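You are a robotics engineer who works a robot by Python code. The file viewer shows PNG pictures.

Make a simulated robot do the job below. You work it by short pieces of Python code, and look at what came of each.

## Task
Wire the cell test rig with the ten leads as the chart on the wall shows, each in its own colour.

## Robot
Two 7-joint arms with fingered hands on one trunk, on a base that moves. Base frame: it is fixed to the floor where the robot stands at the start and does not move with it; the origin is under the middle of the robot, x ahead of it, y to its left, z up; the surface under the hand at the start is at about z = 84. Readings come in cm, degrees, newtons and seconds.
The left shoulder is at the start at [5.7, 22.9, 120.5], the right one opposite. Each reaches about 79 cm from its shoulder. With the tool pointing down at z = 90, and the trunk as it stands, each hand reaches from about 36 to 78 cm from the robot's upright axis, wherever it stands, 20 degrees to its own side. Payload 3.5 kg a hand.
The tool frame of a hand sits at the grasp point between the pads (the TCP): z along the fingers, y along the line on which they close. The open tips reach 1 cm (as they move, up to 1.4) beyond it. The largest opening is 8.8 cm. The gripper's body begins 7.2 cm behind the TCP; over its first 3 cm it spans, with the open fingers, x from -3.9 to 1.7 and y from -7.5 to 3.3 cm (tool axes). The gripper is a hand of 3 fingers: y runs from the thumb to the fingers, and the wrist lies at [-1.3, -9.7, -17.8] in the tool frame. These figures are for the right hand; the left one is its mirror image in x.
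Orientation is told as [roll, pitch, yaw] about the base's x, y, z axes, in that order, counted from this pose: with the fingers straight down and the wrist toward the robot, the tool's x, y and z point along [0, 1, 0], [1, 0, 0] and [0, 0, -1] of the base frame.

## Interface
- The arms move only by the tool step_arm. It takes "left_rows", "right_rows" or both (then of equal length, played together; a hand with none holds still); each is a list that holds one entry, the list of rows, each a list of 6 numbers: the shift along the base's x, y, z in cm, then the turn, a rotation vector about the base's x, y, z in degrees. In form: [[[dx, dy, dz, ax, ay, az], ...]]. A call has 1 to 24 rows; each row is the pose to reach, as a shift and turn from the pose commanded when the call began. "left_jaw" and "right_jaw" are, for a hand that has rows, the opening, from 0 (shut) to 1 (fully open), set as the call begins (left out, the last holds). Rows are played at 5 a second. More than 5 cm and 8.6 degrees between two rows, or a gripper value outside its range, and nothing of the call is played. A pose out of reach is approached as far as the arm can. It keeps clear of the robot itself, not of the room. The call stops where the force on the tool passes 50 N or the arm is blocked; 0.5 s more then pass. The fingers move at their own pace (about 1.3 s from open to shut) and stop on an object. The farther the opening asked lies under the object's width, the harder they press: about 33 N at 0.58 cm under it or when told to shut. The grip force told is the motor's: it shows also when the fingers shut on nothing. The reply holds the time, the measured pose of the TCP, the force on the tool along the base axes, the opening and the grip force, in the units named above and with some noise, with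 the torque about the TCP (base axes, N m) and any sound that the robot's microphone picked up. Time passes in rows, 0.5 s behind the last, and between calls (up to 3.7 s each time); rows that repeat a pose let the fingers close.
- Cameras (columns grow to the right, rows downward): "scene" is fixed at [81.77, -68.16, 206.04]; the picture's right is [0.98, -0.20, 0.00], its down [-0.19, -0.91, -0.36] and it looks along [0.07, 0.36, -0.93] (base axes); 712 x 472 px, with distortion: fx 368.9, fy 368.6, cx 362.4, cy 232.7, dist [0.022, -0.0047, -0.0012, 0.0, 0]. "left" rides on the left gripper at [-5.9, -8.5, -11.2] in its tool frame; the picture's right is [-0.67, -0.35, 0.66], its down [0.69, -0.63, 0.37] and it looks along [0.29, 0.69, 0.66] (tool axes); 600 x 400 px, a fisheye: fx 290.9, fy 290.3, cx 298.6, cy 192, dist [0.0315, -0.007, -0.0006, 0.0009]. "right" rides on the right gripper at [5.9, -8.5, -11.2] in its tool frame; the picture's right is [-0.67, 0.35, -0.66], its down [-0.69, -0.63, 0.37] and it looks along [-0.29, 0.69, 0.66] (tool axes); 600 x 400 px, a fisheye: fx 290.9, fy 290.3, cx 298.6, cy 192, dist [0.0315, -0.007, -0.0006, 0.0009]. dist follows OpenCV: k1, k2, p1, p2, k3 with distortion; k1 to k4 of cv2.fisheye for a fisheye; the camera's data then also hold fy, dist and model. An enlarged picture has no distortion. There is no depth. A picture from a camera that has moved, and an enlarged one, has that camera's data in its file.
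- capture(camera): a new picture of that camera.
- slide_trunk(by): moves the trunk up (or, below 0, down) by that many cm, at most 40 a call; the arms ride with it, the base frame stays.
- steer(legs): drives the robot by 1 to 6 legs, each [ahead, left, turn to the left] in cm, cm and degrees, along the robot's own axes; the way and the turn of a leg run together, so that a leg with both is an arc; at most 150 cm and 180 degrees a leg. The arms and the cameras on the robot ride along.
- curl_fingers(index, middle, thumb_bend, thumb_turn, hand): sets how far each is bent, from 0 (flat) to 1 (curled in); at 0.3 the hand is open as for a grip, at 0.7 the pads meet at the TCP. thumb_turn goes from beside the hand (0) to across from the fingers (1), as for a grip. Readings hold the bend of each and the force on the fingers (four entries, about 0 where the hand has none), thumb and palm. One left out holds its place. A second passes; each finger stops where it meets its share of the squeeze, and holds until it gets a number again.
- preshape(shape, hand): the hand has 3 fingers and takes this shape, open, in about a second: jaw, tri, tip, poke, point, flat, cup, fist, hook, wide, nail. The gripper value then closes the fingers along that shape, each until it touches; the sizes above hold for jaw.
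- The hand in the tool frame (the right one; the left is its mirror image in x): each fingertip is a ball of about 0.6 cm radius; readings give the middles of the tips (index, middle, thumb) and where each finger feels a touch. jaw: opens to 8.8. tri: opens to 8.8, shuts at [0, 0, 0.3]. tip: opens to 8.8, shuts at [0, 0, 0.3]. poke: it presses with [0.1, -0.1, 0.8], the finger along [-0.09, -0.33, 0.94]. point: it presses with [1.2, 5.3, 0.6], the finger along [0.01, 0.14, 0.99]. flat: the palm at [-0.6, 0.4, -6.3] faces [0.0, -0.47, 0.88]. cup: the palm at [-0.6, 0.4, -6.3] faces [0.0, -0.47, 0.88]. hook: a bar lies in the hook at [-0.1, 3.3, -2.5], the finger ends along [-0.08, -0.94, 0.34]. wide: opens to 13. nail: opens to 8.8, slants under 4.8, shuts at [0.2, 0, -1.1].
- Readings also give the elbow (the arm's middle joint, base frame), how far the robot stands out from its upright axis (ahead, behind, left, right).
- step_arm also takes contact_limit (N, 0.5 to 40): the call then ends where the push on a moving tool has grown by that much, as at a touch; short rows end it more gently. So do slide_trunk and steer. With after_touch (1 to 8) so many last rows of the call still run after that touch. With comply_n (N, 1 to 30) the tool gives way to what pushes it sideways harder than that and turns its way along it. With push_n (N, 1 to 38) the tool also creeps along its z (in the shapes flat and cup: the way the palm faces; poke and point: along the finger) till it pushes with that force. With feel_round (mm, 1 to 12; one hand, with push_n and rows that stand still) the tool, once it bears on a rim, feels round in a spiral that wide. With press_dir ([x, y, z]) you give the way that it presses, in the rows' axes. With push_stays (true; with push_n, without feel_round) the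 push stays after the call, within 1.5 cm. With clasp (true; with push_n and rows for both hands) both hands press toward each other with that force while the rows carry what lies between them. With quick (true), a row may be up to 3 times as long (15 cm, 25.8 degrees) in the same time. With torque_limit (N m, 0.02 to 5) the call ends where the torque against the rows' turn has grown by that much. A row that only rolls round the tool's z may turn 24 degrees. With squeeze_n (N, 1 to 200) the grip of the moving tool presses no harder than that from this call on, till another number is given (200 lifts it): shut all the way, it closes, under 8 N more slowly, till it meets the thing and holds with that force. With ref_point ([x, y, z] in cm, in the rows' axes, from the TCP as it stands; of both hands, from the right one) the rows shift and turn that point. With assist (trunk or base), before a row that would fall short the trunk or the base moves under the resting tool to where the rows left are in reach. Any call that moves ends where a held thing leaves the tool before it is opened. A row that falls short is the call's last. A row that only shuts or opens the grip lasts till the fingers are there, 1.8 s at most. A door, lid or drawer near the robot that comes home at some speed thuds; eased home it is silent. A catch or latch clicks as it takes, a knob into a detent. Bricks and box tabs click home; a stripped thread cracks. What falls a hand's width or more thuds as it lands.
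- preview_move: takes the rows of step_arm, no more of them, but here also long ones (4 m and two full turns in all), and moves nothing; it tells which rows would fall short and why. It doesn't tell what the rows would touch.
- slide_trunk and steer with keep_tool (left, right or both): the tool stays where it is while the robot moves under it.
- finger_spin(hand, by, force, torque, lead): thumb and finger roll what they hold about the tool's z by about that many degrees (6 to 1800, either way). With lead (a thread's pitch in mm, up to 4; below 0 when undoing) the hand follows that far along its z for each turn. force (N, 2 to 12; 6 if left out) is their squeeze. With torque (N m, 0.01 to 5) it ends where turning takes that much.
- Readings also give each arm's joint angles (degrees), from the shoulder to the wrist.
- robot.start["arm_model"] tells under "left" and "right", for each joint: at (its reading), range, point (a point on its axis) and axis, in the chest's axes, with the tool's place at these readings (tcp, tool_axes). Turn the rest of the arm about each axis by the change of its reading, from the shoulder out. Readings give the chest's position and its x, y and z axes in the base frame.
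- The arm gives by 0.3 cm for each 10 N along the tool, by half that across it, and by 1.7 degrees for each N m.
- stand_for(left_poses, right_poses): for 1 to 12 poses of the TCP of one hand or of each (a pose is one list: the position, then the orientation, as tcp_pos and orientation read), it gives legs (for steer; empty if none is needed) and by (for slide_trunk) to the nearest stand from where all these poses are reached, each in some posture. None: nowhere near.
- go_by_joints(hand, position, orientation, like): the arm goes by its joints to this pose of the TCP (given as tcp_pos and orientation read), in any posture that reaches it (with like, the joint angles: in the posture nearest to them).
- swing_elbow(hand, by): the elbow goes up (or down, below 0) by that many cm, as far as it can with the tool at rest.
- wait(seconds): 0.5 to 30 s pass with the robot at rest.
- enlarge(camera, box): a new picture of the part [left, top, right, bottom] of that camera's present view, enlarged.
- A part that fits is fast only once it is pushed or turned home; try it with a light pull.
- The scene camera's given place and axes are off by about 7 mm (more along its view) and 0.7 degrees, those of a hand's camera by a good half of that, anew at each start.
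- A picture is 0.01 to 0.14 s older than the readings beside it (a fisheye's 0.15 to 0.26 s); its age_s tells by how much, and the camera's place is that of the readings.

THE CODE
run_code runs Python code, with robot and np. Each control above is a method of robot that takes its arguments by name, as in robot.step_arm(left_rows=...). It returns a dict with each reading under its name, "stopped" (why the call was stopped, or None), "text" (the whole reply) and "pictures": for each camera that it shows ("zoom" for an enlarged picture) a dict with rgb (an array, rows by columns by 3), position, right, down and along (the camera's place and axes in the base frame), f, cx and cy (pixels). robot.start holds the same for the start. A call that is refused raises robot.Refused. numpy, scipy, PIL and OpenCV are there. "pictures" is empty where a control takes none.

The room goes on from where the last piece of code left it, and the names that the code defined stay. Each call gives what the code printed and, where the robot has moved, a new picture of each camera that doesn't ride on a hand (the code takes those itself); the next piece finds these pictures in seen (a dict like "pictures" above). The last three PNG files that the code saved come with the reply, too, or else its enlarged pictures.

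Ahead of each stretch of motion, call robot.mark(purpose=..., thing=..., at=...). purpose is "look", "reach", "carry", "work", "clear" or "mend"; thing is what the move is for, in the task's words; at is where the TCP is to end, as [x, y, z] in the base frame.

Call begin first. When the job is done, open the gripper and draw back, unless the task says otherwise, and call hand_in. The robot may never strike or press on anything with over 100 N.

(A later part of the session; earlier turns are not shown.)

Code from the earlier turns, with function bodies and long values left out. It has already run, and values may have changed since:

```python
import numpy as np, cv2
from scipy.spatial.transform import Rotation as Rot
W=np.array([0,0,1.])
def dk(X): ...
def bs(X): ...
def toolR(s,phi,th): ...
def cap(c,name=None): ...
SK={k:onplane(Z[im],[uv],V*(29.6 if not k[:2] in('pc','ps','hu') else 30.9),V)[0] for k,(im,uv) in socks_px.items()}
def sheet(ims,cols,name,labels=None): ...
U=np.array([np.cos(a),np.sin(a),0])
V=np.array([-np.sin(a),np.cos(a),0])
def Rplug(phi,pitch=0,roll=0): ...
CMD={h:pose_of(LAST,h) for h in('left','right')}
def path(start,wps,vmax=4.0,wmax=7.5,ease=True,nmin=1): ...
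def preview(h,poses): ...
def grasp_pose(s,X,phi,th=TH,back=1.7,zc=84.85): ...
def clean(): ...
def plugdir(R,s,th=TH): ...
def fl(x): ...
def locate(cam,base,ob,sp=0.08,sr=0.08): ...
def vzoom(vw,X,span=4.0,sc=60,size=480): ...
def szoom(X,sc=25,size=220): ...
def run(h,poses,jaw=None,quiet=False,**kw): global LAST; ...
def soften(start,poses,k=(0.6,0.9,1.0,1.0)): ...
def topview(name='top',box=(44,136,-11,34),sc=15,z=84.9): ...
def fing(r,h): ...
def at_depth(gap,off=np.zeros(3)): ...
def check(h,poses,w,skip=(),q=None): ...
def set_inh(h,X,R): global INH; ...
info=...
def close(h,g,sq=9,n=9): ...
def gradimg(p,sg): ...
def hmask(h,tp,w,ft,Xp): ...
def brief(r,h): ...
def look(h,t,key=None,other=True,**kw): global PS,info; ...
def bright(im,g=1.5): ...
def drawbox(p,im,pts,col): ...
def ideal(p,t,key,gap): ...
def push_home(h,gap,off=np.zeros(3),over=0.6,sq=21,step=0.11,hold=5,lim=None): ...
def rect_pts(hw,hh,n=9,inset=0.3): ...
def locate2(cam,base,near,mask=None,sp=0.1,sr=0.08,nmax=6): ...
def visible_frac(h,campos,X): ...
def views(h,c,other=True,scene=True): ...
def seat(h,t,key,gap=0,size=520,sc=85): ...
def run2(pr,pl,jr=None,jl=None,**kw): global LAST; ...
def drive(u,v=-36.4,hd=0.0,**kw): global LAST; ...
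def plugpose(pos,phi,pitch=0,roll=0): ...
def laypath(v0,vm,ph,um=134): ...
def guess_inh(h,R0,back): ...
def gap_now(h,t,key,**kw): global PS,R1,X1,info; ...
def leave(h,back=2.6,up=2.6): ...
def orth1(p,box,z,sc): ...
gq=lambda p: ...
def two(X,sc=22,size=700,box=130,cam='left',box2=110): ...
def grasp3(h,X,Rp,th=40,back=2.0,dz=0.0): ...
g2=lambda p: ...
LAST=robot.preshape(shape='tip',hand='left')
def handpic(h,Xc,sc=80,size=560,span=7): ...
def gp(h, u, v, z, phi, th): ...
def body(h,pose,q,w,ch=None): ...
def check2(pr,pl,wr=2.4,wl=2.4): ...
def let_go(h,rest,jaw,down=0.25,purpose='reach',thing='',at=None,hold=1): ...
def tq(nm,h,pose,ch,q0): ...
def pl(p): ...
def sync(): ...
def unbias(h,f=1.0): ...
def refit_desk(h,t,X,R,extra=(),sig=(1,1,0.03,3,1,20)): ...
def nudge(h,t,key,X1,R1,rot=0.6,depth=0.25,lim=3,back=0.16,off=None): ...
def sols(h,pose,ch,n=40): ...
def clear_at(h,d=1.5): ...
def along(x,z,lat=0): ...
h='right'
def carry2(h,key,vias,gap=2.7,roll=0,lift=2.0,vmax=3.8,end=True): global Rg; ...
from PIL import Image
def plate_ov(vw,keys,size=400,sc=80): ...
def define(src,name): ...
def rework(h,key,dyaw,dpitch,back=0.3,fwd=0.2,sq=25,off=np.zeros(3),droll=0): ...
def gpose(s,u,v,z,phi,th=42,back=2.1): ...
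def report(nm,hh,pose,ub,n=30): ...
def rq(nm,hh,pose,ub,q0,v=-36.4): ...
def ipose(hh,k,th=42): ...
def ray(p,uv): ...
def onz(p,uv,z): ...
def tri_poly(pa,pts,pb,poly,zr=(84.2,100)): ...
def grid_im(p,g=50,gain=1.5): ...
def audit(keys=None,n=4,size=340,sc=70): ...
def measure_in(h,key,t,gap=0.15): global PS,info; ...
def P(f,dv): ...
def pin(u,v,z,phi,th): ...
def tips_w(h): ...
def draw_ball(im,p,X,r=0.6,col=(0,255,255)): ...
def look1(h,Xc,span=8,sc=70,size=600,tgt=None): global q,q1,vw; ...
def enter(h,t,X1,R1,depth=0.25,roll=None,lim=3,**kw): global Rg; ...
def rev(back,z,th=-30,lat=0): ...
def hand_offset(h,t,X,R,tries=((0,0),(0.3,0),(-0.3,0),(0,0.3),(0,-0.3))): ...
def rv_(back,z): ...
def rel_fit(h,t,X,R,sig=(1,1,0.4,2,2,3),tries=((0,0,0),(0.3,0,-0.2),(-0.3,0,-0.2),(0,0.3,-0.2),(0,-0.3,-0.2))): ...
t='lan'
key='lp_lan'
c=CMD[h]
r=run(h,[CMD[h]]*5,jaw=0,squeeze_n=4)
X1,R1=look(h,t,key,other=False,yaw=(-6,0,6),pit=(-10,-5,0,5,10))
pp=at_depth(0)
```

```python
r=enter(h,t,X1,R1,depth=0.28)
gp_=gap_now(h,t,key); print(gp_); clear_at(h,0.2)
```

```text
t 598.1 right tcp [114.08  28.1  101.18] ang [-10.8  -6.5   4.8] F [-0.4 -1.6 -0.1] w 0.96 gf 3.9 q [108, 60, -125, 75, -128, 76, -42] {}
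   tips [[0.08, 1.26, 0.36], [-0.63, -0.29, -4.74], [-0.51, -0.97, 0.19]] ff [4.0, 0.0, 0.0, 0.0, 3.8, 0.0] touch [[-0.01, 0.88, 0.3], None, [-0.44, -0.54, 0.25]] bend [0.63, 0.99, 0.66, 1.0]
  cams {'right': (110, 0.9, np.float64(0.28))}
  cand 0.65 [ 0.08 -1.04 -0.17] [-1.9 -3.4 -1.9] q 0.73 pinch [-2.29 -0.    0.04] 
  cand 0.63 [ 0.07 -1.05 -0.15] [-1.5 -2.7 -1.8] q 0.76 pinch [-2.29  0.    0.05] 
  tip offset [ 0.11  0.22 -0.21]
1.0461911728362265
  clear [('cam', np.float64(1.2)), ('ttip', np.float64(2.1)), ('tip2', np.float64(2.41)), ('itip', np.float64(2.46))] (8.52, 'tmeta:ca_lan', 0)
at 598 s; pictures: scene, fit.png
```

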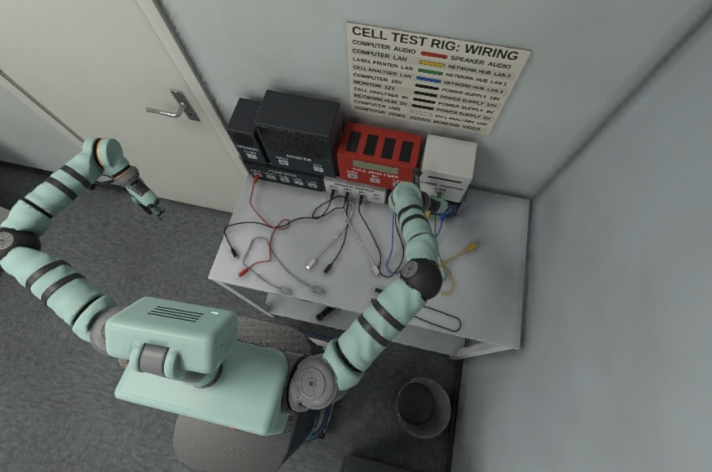

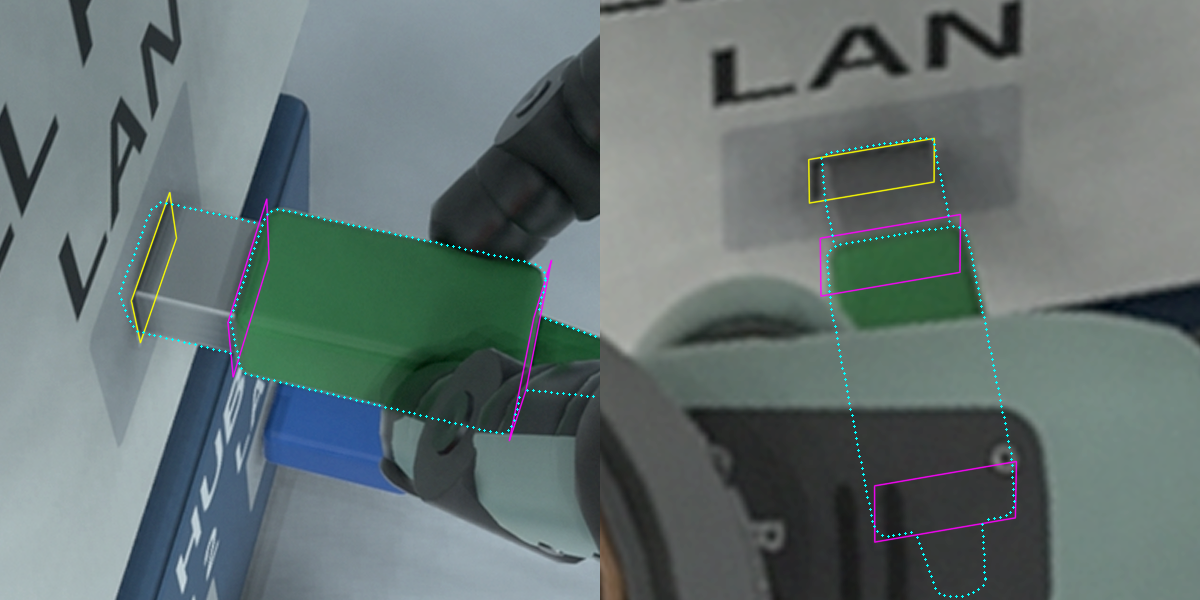

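```python
c=CMD[h]; ft=np.array(LAST[h+'_fingertips']); piv=c[0]+c[1]@ft[0]
Rt=toolR(1,-0.5,40); rv=Rot.from_matrix(Rt@c[1].T).as_rotvec(); print(np.degrees(dk(rv)))
ps=[]
for f in(0.15,0.35,0.55,0.75,0.92,1,1):
    Rf=Rot.from_rotvec(f*rv).as_matrix(); ps.append((piv+Rf@(c[0]-piv)+V*0.08*f-U*0.04*f,Rf@c[1]))
r=run(h,ps,jaw=0,squeeze_n=4); fing(r,h)
set_inh(h,SK[key]-V*1.02,Rplug(0))
gp_=gap_now(h,t,key); print(gp_); clear_at(h,1.4)
```

```text
[ 6.   -5.47 10.76]
t 599.7 right tcp [114.18  27.99 101.03] ang [-0.4 -0.   0.1] F [-0.1 -0.4  0.1] w 0.95 gf 4.0 q [109, 65, -127, 86, -143, 69, -32] {}
   tips [[0.08, 1.26, 0.36], [-0.63, -0.29, -4.74], [-0.28, -1.0, 0.19]] ff [4.3, 0.0, 0.1, 0.1, 3.6, 0.1] touch [[0.07, 0.94, 0.4], None, [-0.36, -0.57, 0.12]] bend [0.63, 0.99, 0.66, 1.0]
  cams {'right': (67, 0.6, np.float64(0.3))}
  cand 0.72 [ 0.04 -1.12 -0.2 ] [ 1.2  0.3 -1.9] q 0.6 pinch [-2.25  0.09  0.17] 
  tip offset [ 0.02  0.15 -0.19]
1.1158803806964204
  clear [('itip', np.float64(1.24)), ('ttip', np.float64(1.26)), ('idip', np.float64(1.74)), ('tip2', np.float64(1.83))] (8.31, 'tmeta:ca_lan', 0)
at 600 s; pictures: scene, fit.png
```

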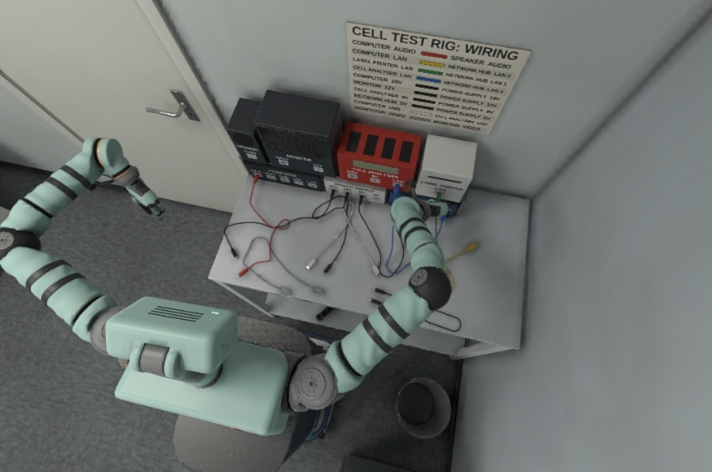

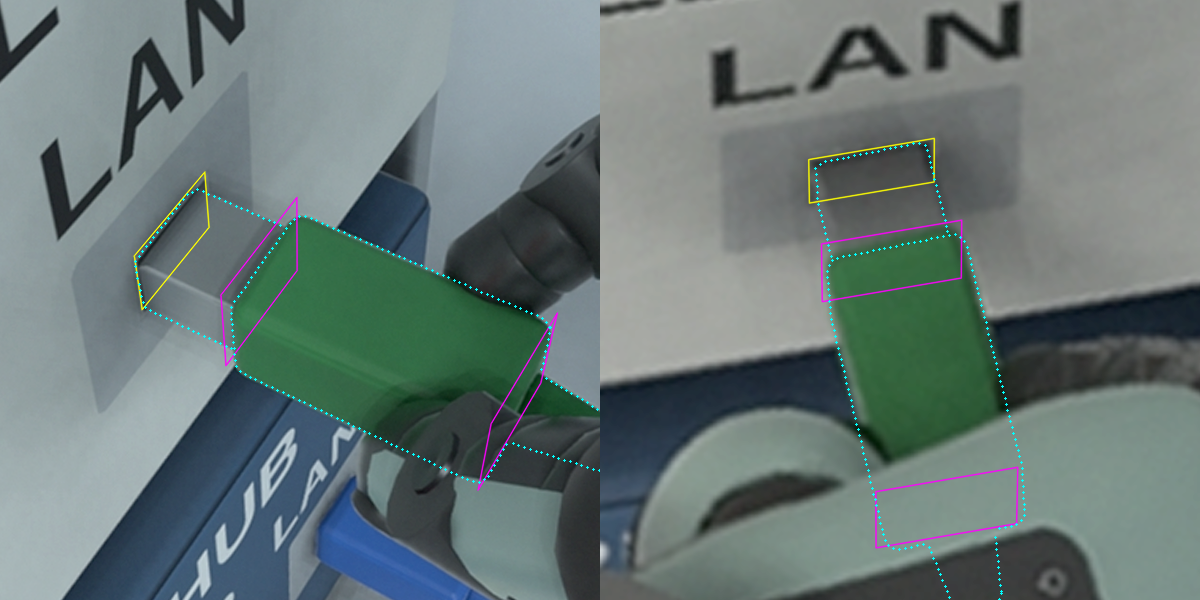

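```python
c=CMD[h]
r=run(h,[(c[0]+V*d+W*0.05*min(1,d/0.2),c[1]) for d in(0.08,0.16,0.24,0.32,0.4,0.46,0.46,0.46)],jaw=0,squeeze_n=7,contact_limit=5); fing(r,h)
set_inh(h,SK[key]-V*0.9,Rplug(0))
gp_=gap_now(h,t,key,ax=np.arange(-0.3,0.31,0.1)); print(gp_)
```

```text
t 601.5 right tcp [114.21  28.33 101.12] ang [-0.6 -0.   0.1] F [ 1.6 -5.2  0. ] w 0.89 gf 7.5 q [108, 64, -127, 84, -142, 69, -33] {}
   tips [[0.08, 1.26, 0.36], [-0.75, -0.22, -4.94], [-0.58, -1.01, 0.21]] ff [7.1, 0.0, 0.1, 0.0, 6.3, 0.1] touch [[-0.05, 0.8, 0.39], None, [-0.52, -0.47, 0.25]] bend [0.63, 1.0, 0.67, 1.0]
  cams {'right': (104, 1.0, np.float64(0.32))}
  cand 0.7 [ 0.12 -1.06 -0.16] [ 0.2 -5.5 -4.1] q 0.65 pinch [-1.96  0.16 -0.11] 
  cand 0.65 [ 0.12 -1.06 -0.15] [ 0.6 -4.9 -4.7] q 0.64 pinch [-1.96  0.17 -0.1 ] 
  tip offset [ 0.12  0.21 -0.28]
1.0551211628544386
at 602 s; pictures: scene, fit.png
```

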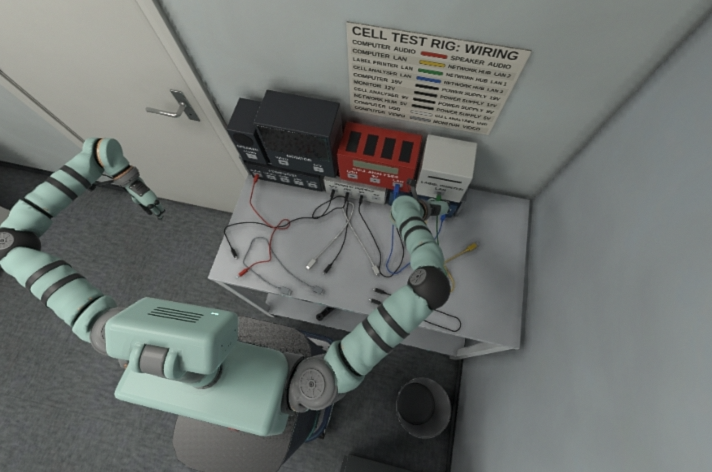

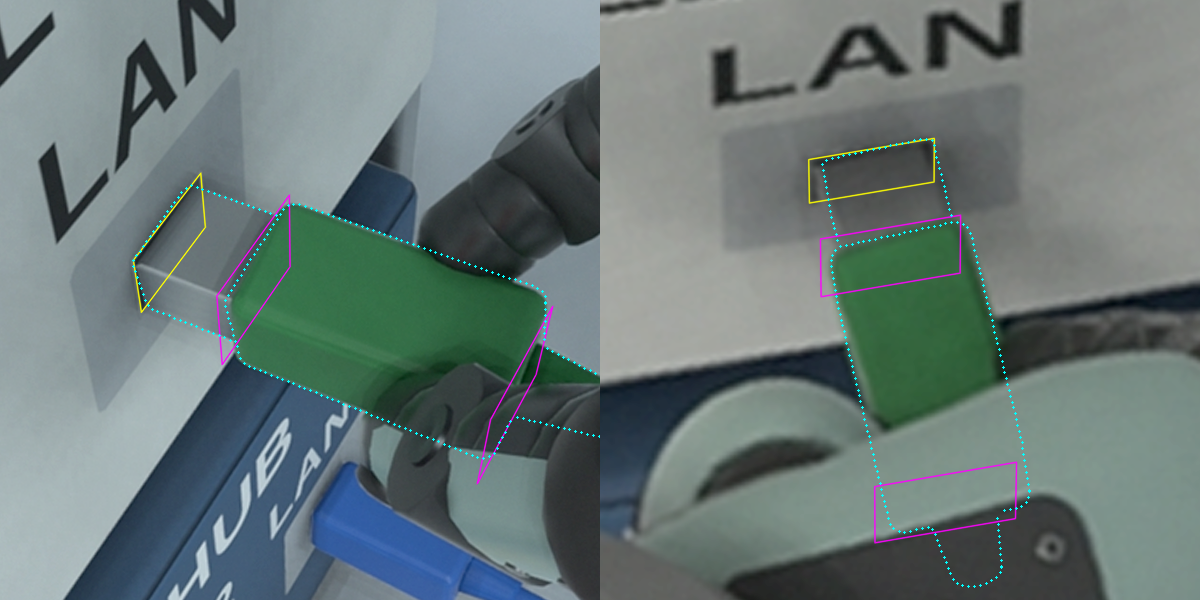

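```python
def mouth(h,key,sc=200,size=640,gain=2.2):
    c=SK[key]-V*0.4; vw=locate2(h,cap(h),c,hmask(h,CMD[h],LAST[h+'_gripper_width'],np.array(LAST[h+'_fingertips']),c+V*3)); ims=[]
    for p in(vzoom(vw,c,span=3,sc=sc,size=size),szoom(c,sc=sc,size=size)):
        a=p['rgb'].astype(float); lo,hi=np.percentile(a,[0.5,99.7]); ims.append(np.clip((a-lo)/(hi-lo)*255,0,255).astype(np.uint8))
    sheet(ims,2,'fit'); clean()
mouth(h,key)
```

```text
at 602 s; pictures: fit.png
```

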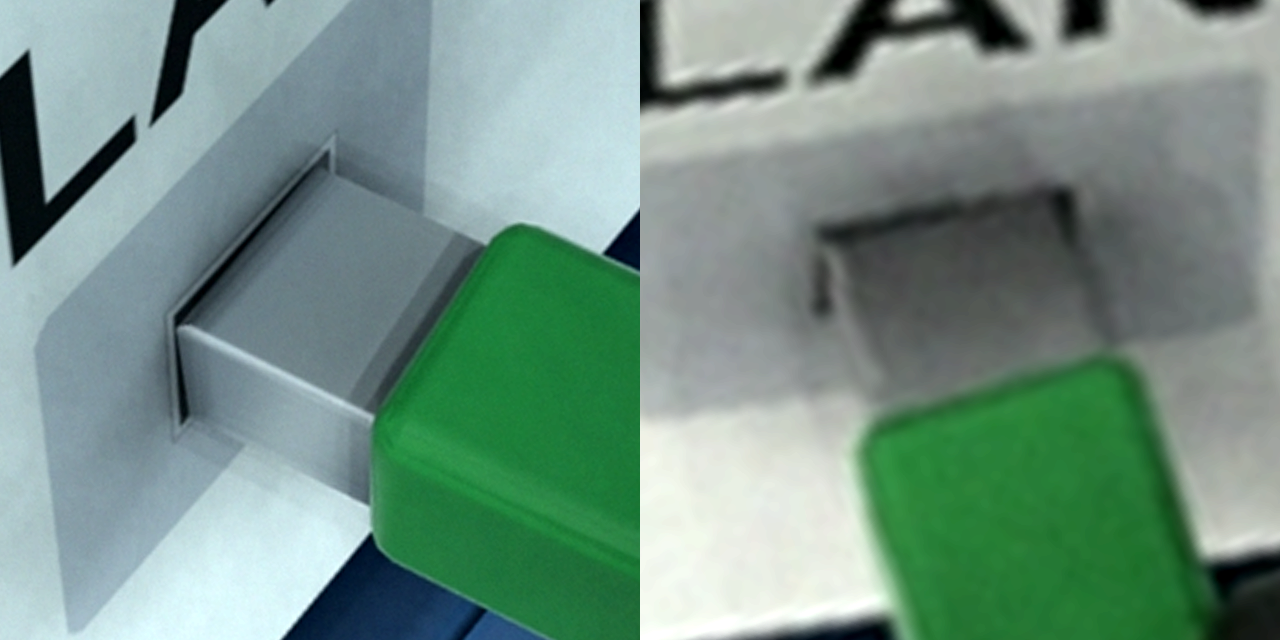

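```python
def retry(h,key,shift,dyaw=0,dpitch=0,droll=0,back=0.4,fwd=0.1,lim=5,**kw):
    c=CMD[h]; piv=SK[key]; rv=Rot.from_matrix(Rplug(dyaw,dpitch,droll)@Rplug(0).T).as_rotvec(); assert np.degrees(np.linalg.norm(rv))<12; ds=bs(shift)
    def P(f,dv):
        Rf=Rot.from_rotvec(f*rv).as_matrix(); return (piv+Rf@(c[0]-piv)+V*dv+ds*f,Rf@c[1])
    run(h,[P(0.05,-back*0.7),P(0.5,-back),P(1,-back)],quiet=True,**kw)
    r=run(h,[P(1,x) for x in np.arange(-back+0.08,fwd+0.01,0.08)]+[P(1,fwd)]*3,contact_limit=lim); fing(r,h); return r
r=retry(h,key,[-0.04,0,0.13],droll=2.5,dpitch=1,back=0.42,fwd=0.08)
set_inh(h,SK[key]-V*0.95,Rplug(0))
gp_=gap_now(h,t,key,ax=np.arange(-0.3,0.31,0.1)); print(gp_); Image.open('fit.png').save('fit0.png'); mouth(h,key)
```

```text
t 604.5 right tcp [114.31  28.27 101.22] ang [-0.6  0.8  2.7] F [ 1.1 -2.2  1. ] w 0.86 gf 6.9 q [108, 66, -125, 85, -142, 67, -32] {}
  !! stopped/off stopped in row 8 (right hand): the force on the tool changed by as much as was asked; the commanded pose now lies on the row's line, as far along as the tool got 0.3 0.3
   tips [[0.08, 1.26, 0.36], [-0.75, -0.22, -4.94], [-0.73, -0.83, 0.23]] ff [6.9, 0.1, 0.1, 0.1, 6.6, 0.0] touch [[0.05, 0.95, 0.35], None, [-0.61, -0.55, 0.23]] bend [0.64, 1.0, 0.67, 1.0]
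  cams {'right': (91, 0.9, np.float64(0.34))}
  cand 0.48 [-0.32 -1.21 -0.06] [14.9  4.3 -6.5] q 0.79 pinch [-2.05 -0.03  0.23] 
  cand 0.46 [-0.27 -1.2  -0.12] [10.9  0.6 -4.7] q 0.59 pinch [-2.06 -0.11  0.15] 
  tip offset [-0.65  0.02  0.03]
1.2073561712086802
at 605 s; pictures: scene, fit0.png, fit.png
```

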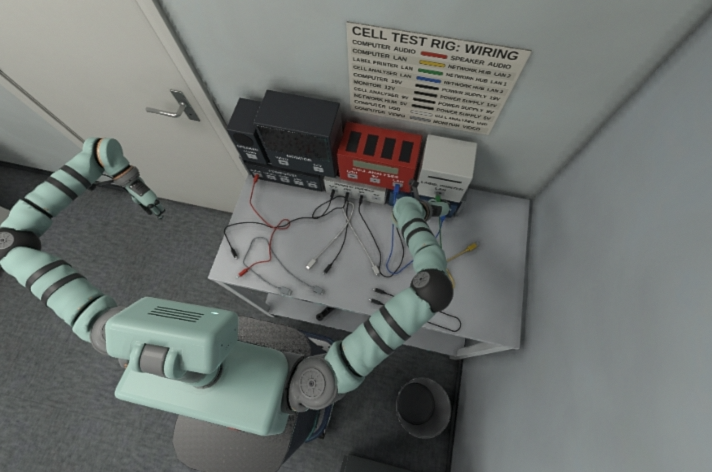

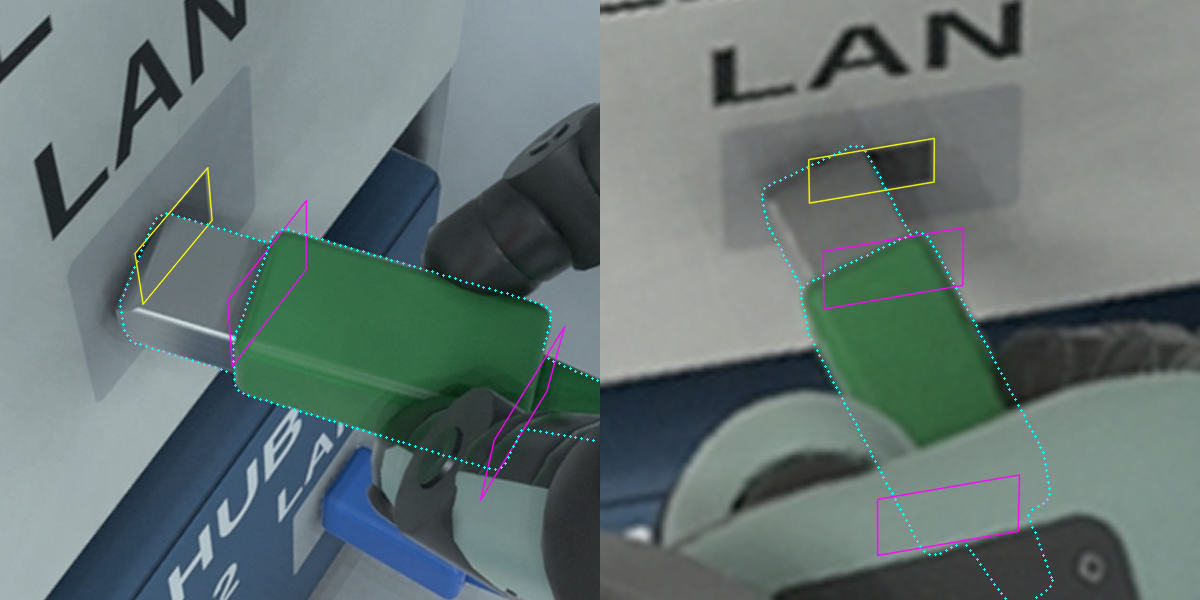

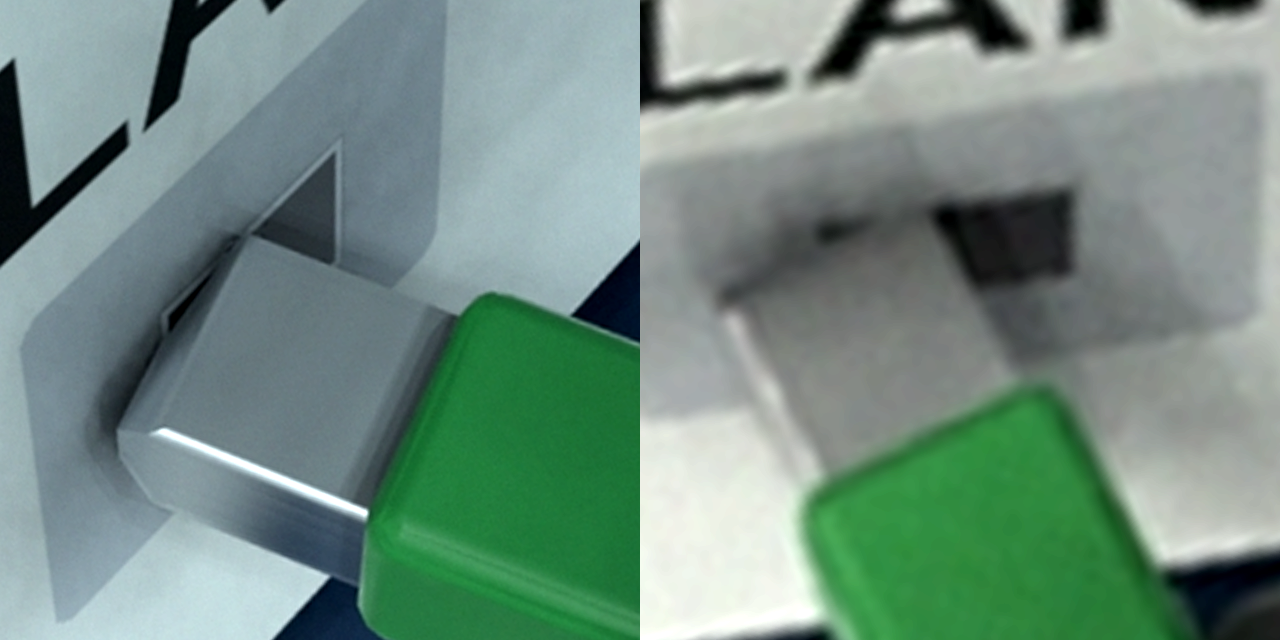

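```python
set_inh(h,X1,R1); c=CMD[h]
ps=[(c[0]-V*0.5,c[1]),(c[0]-V*1.5,c[1])]
ps+=path(ps[-1],[plugpose((117,25.5,99),12,3,-4),plugpose((123,24.5,90),8,1,-1),plugpose((123.5,24.5,85.5),6,0,0)+(2,)],ease=False,vmax=3.2); ps=soften(c,ps,k=(0.7,1,1))
if check(h,ps,1.0):
    robot.mark(purpose='mend',thing='green plug, grip anew on the desk',at=fl(ps[-1][0]))
    r=run(h,ps); fing(r,h)
    X1,R1=look(h,t,None,other=False,yaw=(-6,0,6),pit=(-10,-5,0,5,10)); T=topview(box=(90,145,-11,34),sc=18)
```

```text
check 11 rows {'dev': (2.82, 'itip', 0), 'desk': (1.83, 'idip', 10), 'wall': (16.42, 'itip', 0), 'plugs': (4.05, 'tip2:hub_3', 8), 'arm': (58.54, 'elbow', 0)} | ik ok True [  79.   69. -110.   74. -144.   59.  -29.] | every row is in reach
t 607.0 right tcp [123.41  22.62  86.19] ang [-9.4 -5.2  7.9] F [-0.4  0.3  0.7] w 0.85 gf 6.9 q [86, 67, -123, 75, -139, 54, -23] {}
   tips [[0.08, 1.26, 0.36], [-0.75, -0.22, -4.94], [-0.68, -0.93, 0.19]] ff [6.7, 0.0, 0.0, 0.0, 6.8, 0.1] touch [[0.05, 0.91, 0.38], None, [-0.64, -0.6, 0.12]] bend [0.64, 1.0, 0.67, 1.0]
  cams {'right': (45, 0.9, np.float64(0.32))}
  cand 0.64 [123.49  24.54  85.52] [ 6.4 -1.5 -3.3] q 0.78 pinch [-2.08  0.01  0.19] 
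  cand 0.45 [123.5   24.54  85.51] [ 6.3 -2.  -3.5] q 0.79 pinch [-2.08  0.01  0.19] 
  cand 0.45 [123.49  24.54  85.54] [ 6.7 -0.9 -3.3] q 0.77 pinch [-2.08  0.01  0.2 ]
at 607 s; pictures: scene, fit.png, top.png
```

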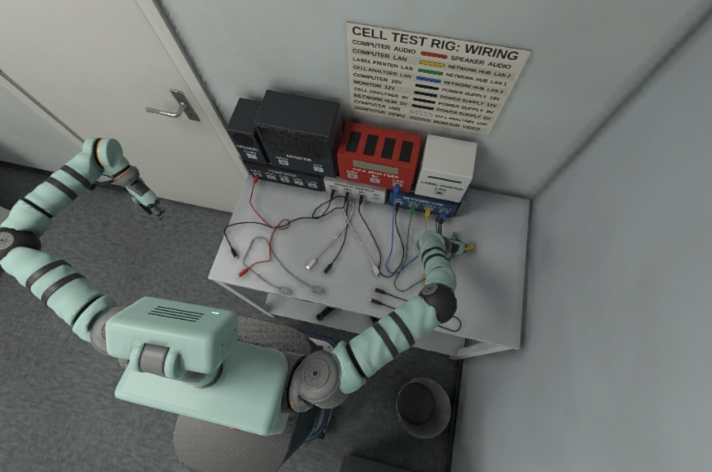

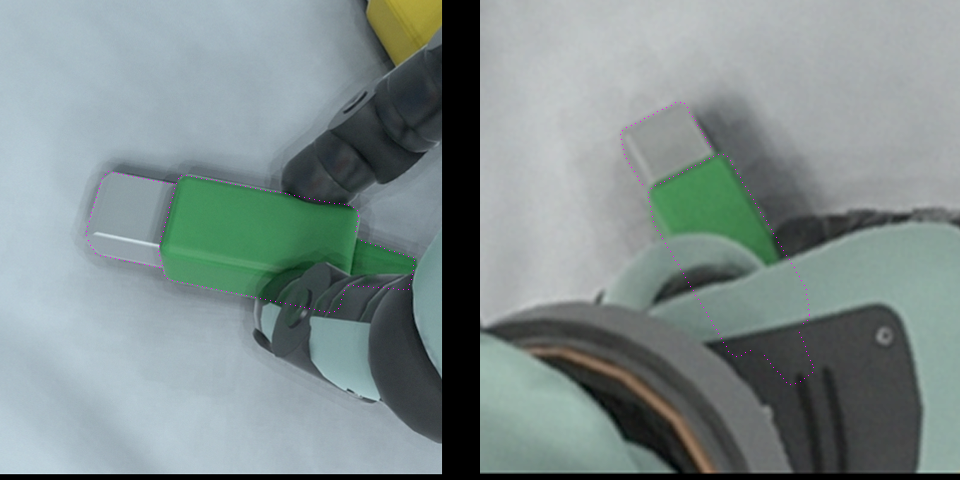

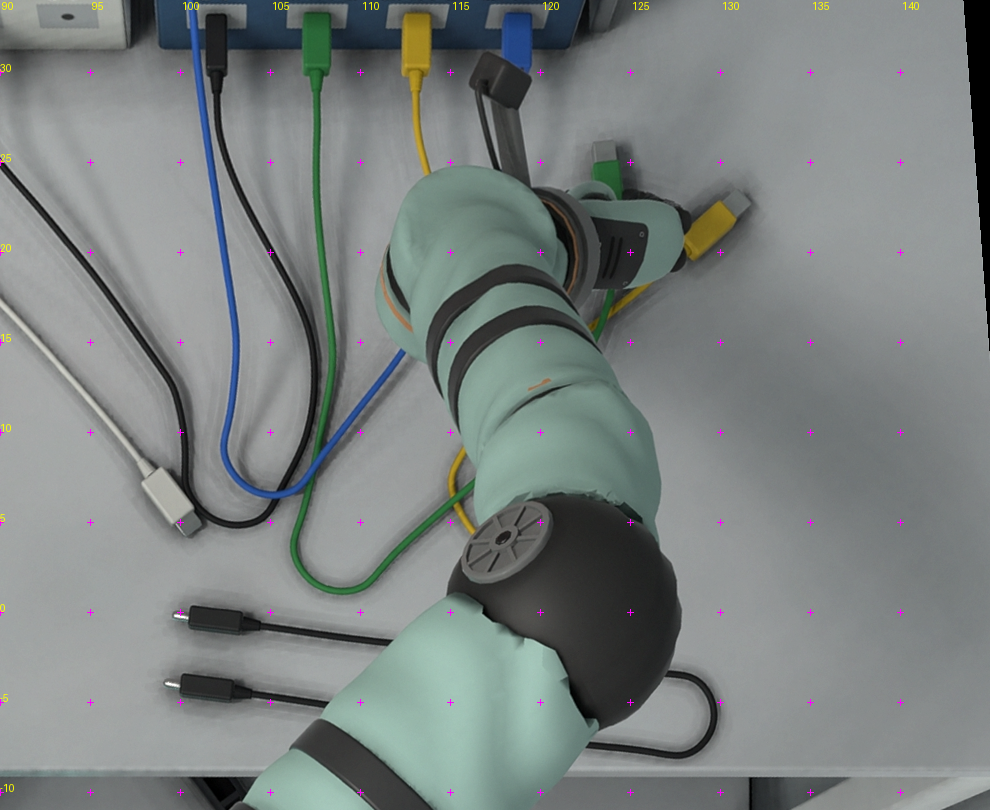

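```python
c=CMD[h]; d=(c[0]-W*0.68,c[1])
r=run(h,[(c[0]-W*0.4,c[1]),d],quiet=True)
X0=np.array([X1[0],X1[1],84.83]); R0=Rplug(6.4)
g=grasp_pose(1,X0-bs([0.15,0.1,0]),6.4,th=45,back=2.0,zc=84.85)
ps=[d,d]+path(d,[g],wmax=5,ease=False)+[g]
r=run(h,ps,jaw=2.6); fing(r,h)
X0,R0,p1=refit_desk(h,t,X0,R0,sig=(1,1,0.03,3,1,5)); Xh,Rh=rel_fit(h,t,X0,R0,sig=(1,1,0.1,3,3,5))
```

```text
t 610.1 right tcp [123.43  22.42  84.98] ang [3.1 3.  2.2] F [-0.1  0.3  0.1] w 2.74 gf 0.0 q [93, 62, -145, 79, -165, 44, 13] {}
  !! stopped/off None 0.23 4.3
   tips [[-0.04, 1.91, 0.31], [-0.7, -0.41, -4.02], [0.01, -2.02, 0.18]] ff [0.3, 0.1, 0.0, 0.1, 0.0, 0.0] touch [[-0.44, 1.99, 0.94], None, None] bend [0.58, 0.93, 0.57, 1.0]
  scene fit [123.83  24.75  84.83] [-4.7 -0.2  0.3] 0.81
  plug [123.57  24.73  84.73] [-5.  -0.6 -1.2] q 0.71 tips in plug frame [[-1.86, -1.91, -0.14], [-2.48, 1.95, 0.22]]
at 610 s; pictures: scene, off.png
```

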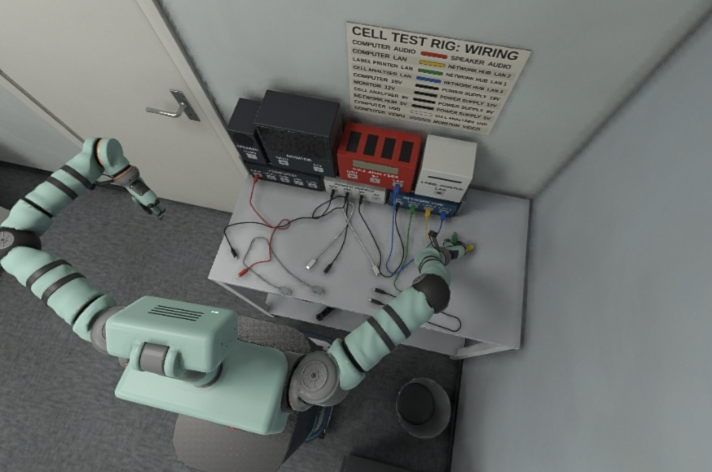

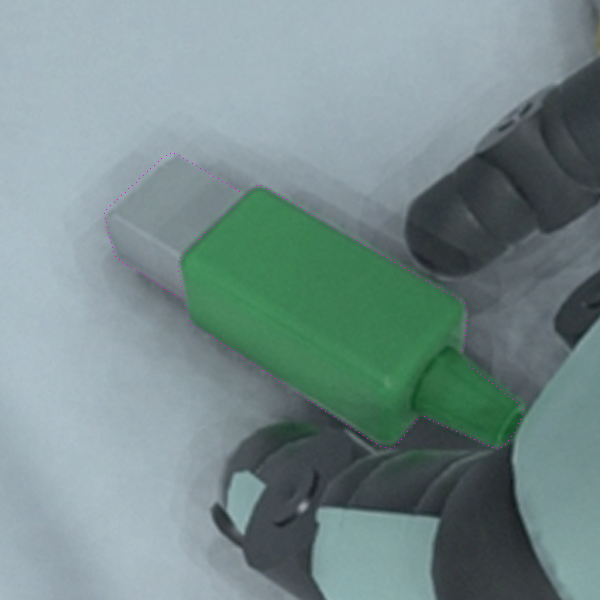

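```python
g=grasp_pose(1,Xh,-4.8,th=44,back=1.95,zc=84.74)
ps=path(CMD[h],[(g[0]+W*0.08,g[1])],wmax=4,ease=False)+[g]
print(preview(h,ps)['text'][:200])
r=run(h,ps); Xh,Rh=rel_fit(h,t,Xh,Rh,sig=(1,1,0.1,3,3,5))
```

```text
every row is in reach
right fingertips at the last pose, as now bent (base frame): [[123.1, -32.5, 84.8], [119.5, -34.4, 87.5], [119.7, -30.6, 84.9]]
t 611.4 right tcp [123.38  22.62  85.08] ang [-5.2  3.7 -0.1] F [1.1 0.4 0.2] w 2.74 gf 0.0 q [91, 59, -140, 78, -158, 54, 5] {}
  plug [123.56  24.63  84.71] [-5.2 -1.  -0.8] q 0.65 tips in plug frame [[-1.83, -1.92, 0.06], [-1.89, 2.01, 0.24]]
at 611 s; pictures: scene, off.png
```

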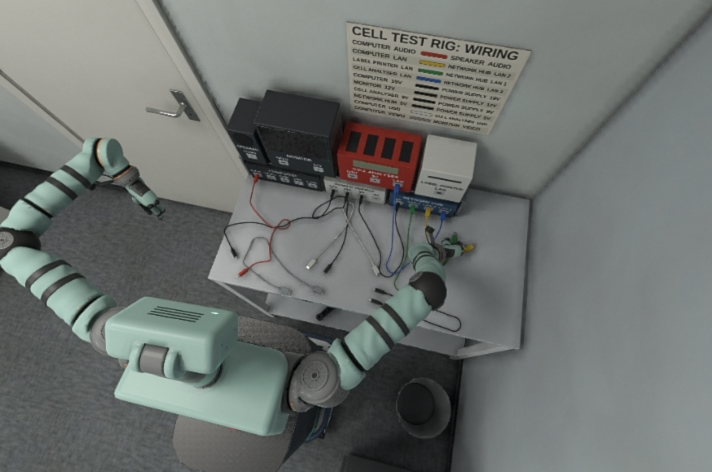

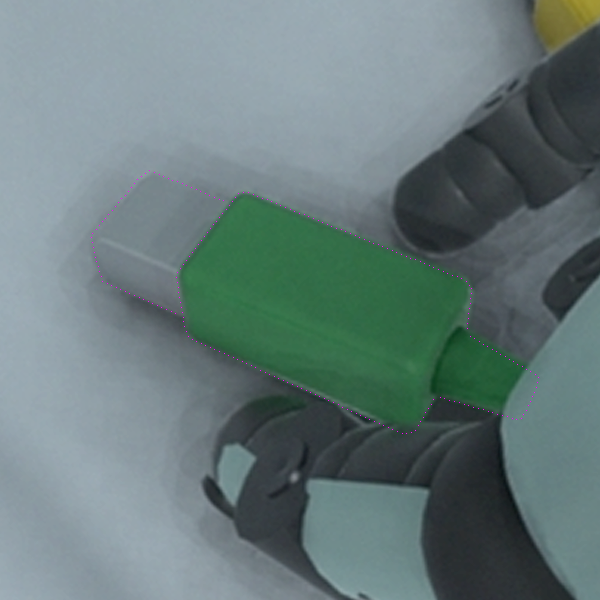

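```python
g=(CMD[h][0]-Rh[:,0]*0.12,CMD[h][1])
r=close(h,g,sq=9,n=7); ft=np.array(r[h+'_fingertips']); print('tipdist',np.linalg.norm(ft[0]-ft[2]))
INH=guess_inh(h,Rplug(-5),2.0)
if abs(ft[0][0]-ft[2][0])<0.3:
    ps=carry2(h,key,[((120,25.5,95),-3,0)],gap=2.6)[1:]
    if check(h,ps,1.1):
        robot.mark(purpose='carry',thing='green lead to LABEL PRINTER LAN',at=fl(ps[-1][0]))
        r=run(h,ps); fing(r,h); X1,R1=look(h,t,key,other=False)
```

```text
t 613.0 right tcp [123.45  22.48  85.05] ang [-5.2  3.7 -0.1] F [ 0.2 -0.5  0.2] w 1.24 gf 9.4 q [90, 60, -139, 78, -159, 55, 4] {}
   tips [[0.13, 1.03, 0.28], [-0.69, -0.3, -4.44], [-0.01, -1.21, 0.16]] ff [8.3, 0.0, 0.0, 0.0, 8.3, 0.1] touch [[0.1, 0.64, 0.29], None, [-0.03, -0.8, 0.2]] bend [0.66, 0.97, 0.64, 1.0]
tipdist 2.2475764725588316
  check 11 rows {'dev': (3.94, 'itip', 9), 'desk': (0.71, 'tip2', 0), 'wall': (17.54, 'itip', 9), 'plugs': (3.75, 'ttip:hub_3', 3), 'arm': (58.96, 'elbow', 0)} | ik ok True [ 102.   70. -118.   91. -155.   74.  -31.] | every row is in reach
t 615.3 right tcp [114.4   26.52 101.08] ang [-0.1  4.  -0.2] F [-0.2  0.2 -0.1] w 1.15 gf 8.6 q [111, 67, -131, 92, -150, 69, -23] {}
   tips [[0.13, 1.03, 0.28], [-0.75, -0.21, -4.87], [-0.01, -1.21, 0.16]] ff [7.8, 0.1, 0.0, 0.1, 7.8, 0.0] touch [[0.13, 0.67, 0.25], None, [0.03, -0.73, 0.17]] bend [0.66, 1.0, 0.64, 1.0]
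  cams {'right': (78, 0.7, np.float64(0.47))}
  cand 0.45 [ 0.05 -2.66  0.57] [ 0.  -0.1 -1.4] q 0.51 pinch [-1.94  0.06 -0.52] 
  cand 0.45 [ 0.02 -2.73  1.19] [ 0.9 25.9 -1.6] q 0.43 pinch [-2.18  0.05 -0.21] 
  cand 0.43 [ 0.06 -2.65  0.55] [-0.3 -0.7 -1.7] q 0.53 pinch [-1.95  0.06 -0.52]
at 615 s; pictures: scene, fit.png
```

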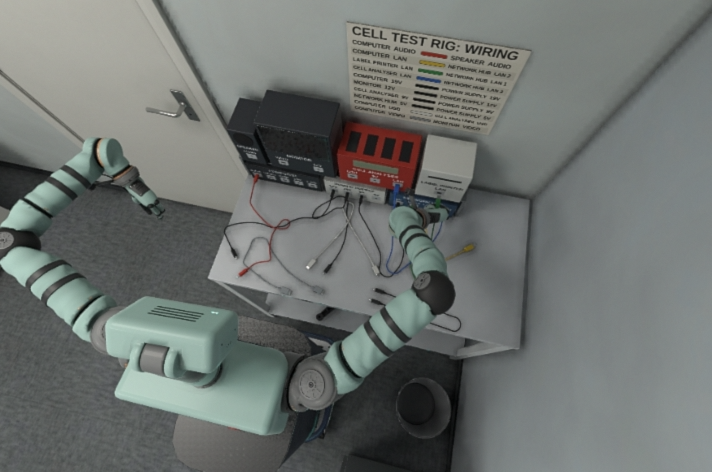

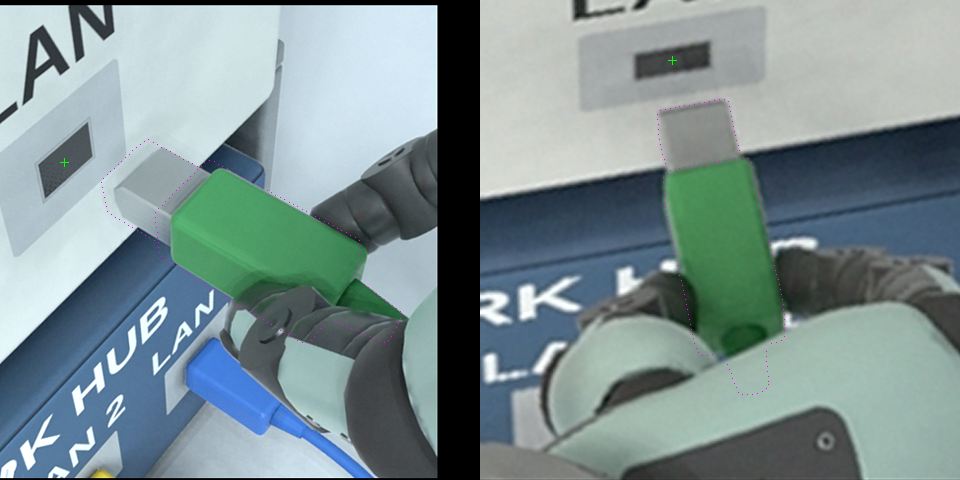

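```python
vw=info[h]; v0=locate(h,vw['base'],[]); print(dk(vw['pos']-v0['pos']),vw['x'])
sheet(plate_ov(vw,['lp_lan','hub_3','hub_2'],size=380)+plate_ov(v0,['lp_lan','hub_3','hub_2'],size=380),3,'pl'); clean()
```

```text
[ 0.45 -0.12  0.03] [ 0.27 -0.28  0.26  0.07  0.22  0.03]
at 615 s; pictures: pl.png
```

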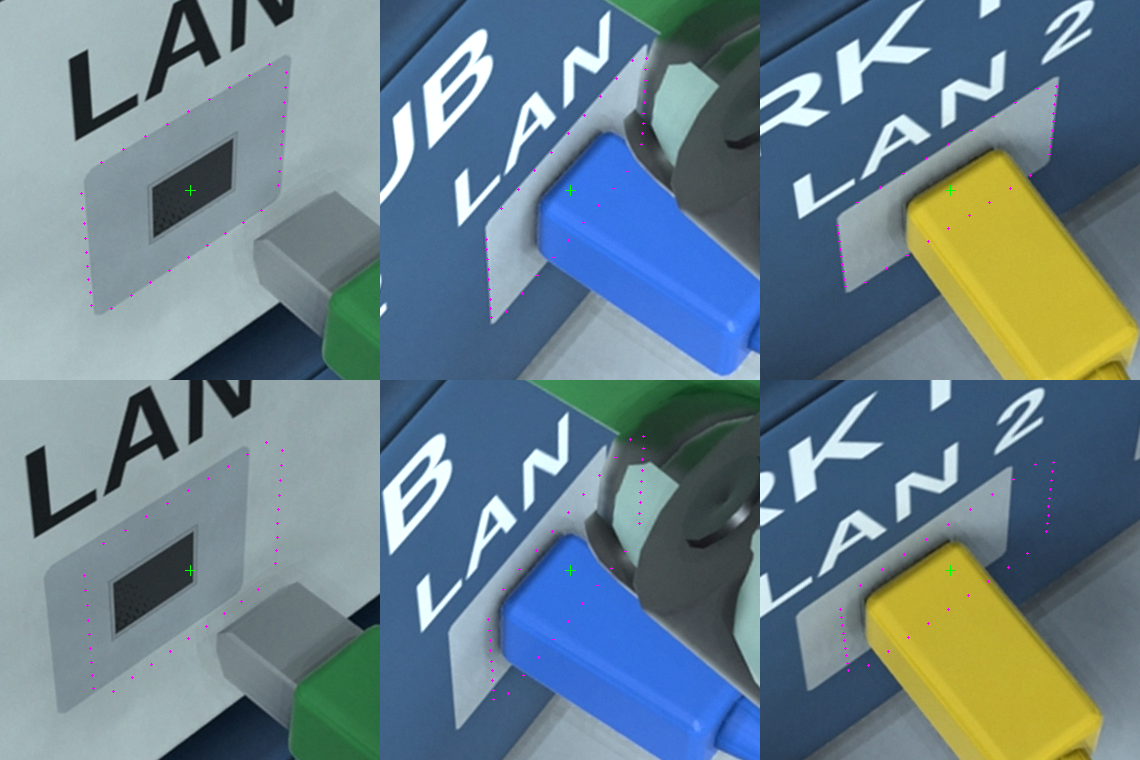

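```python
X1,R1=look(h,t,key,other=False,pit=(-4,0,4,8,12,16,20)); vw=info[h]; print(dk(vw['pos']-locate(h,vw['base'],[])['pos']))
```

```text
cams {'right': (78, 0.7, np.float64(0.47))}
  cand 0.46 [ 0.05 -2.66  0.57] [ 0.  -0.2 -1.4] q 0.5 pinch [-1.94  0.06 -0.52] 
  cand 0.43 [ 0.05 -2.65  0.55] [-0.3 -0.7 -1.6] q 0.54 pinch [-1.94  0.06 -0.53] 
  cand 0.43 [ 0.08 -2.63  0.52] [-0.8 -1.4 -2.6] q 0.48 pinch [-1.96  0.07 -0.52] 
[ 0.45 -0.12  0.03]
at 615 s; pictures: fit.png
```

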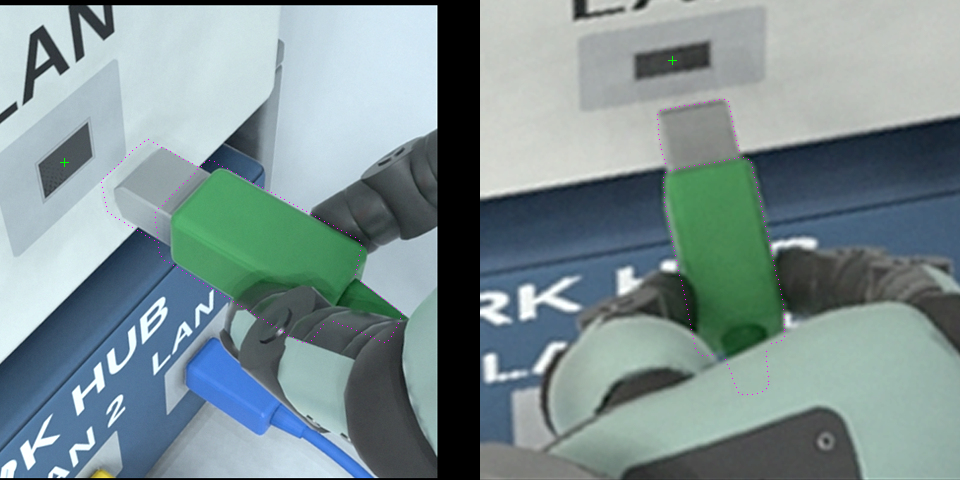

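```python
def rest(s=0.5):
    global LAST
    LAST=robot.wait(seconds=s); return LAST
r=rest(); brief(r,h)
X1,R1=look(h,t,key,other=False,pit=(-4,0,4,8,12,16,20)); vw=info[h]; print(dk(vw['pos']-locate(h,vw['base'],[])['pos']))
```

```text
t 615.8 right tcp [114.41  26.53 101.06] ang [-0.1  4.  -0.1] F [-0.4  0.4  0.4] w 1.15 gf 9.2 q [111, 67, -131, 92, -150, 69, -23] {}
  cams {'right': (99, 0.9, np.float64(0.27))}
  cand 0.65 [ 0.09 -2.49  0.28] [-0.5 -0.3 -1. ] q 0.78 pinch [-2.11  0.08 -0.23] 
  cand 0.53 [ 0.08 -2.5   0.29] [-0.3 -0.  -0.8] q 0.77 pinch [-2.1   0.07 -0.24] 
  cand 0.5 [ 0.09 -2.49  0.28] [-0.4 -0.1 -0.8] q 0.78 pinch [-2.11  0.08 -0.24] 
[0.22 0.04 0.15]
at 616 s; pictures: scene, fit.png
```

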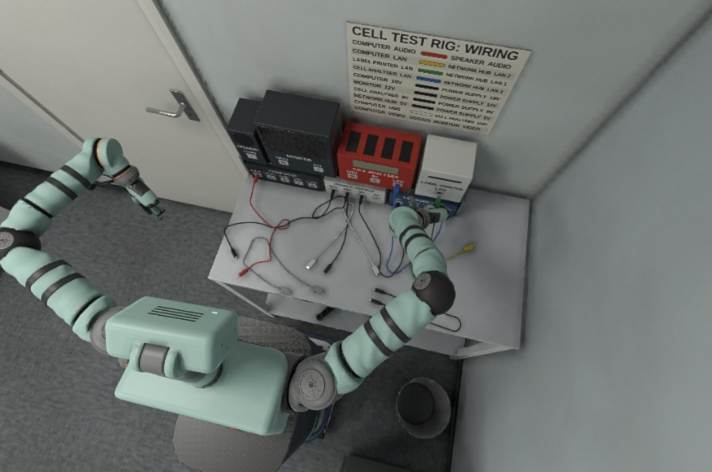

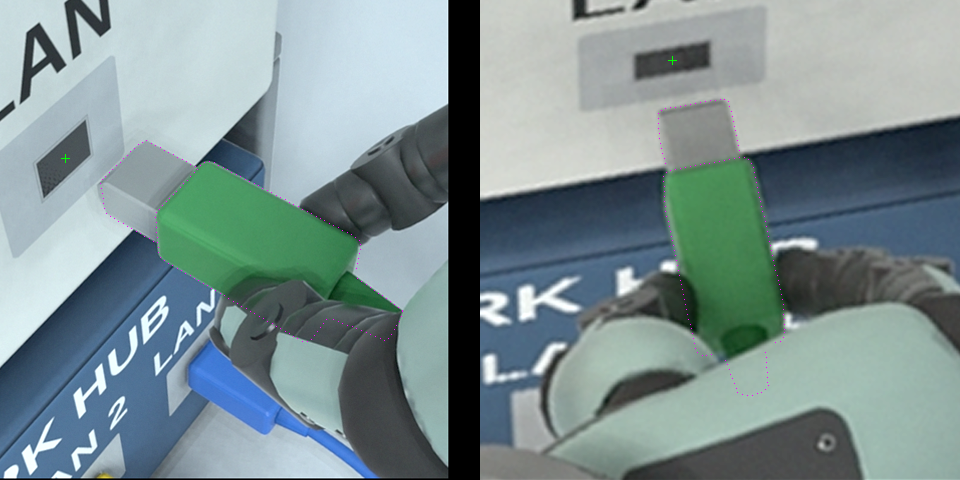

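```python
r=enter(h,t,X1,R1,depth=0.3)
gp_=gap_now(h,t,key); print(gp_); clear_at(h,1.4); Image.open('fit.png').save('fit0.png'); mouth(h,key)
```

```text
t 618.2 right tcp [114.37  28.05 100.79] ang [0.3 4.1 0.6] F [-1.1 -1.4 -0.4] w 1.2 gf 9.2 q [109, 66, -129, 88, -148, 66, -24] {}
   tips [[0.13, 1.03, 0.28], [-0.75, -0.21, -4.87], [-0.01, -1.21, 0.16]] ff [8.3, 0.0, 0.0, 0.0, 8.5, 0.0] touch [[0.13, 0.78, 0.28], None, [-0.01, -0.82, 0.24]] bend [0.66, 1.0, 0.64, 1.0]
  cams {'right': (75, 0.8, np.float64(0.38))}
  cand 0.75 [ 0.09 -1.07 -0.1 ] [-0.9 -3.2 -0.2] q 0.74 pinch [-2.    0.14 -0.25] 
  cand 0.68 [ 0.09 -1.07 -0.1 ] [-0.8 -3.1 -0.2] q 0.73 pinch [-2.    0.14 -0.25] 
  tip offset [ 0.11  0.2  -0.18]
1.0679062183917953
  clear [('itip', np.float64(1.02)), ('ttip', np.float64(1.08)), ('idip', np.float64(1.57)), ('tip2', np.float64(1.73))] (8.41, 'flange:ca_lan', 0)
at 618 s; pictures: scene, fit0.png, fit.png
```

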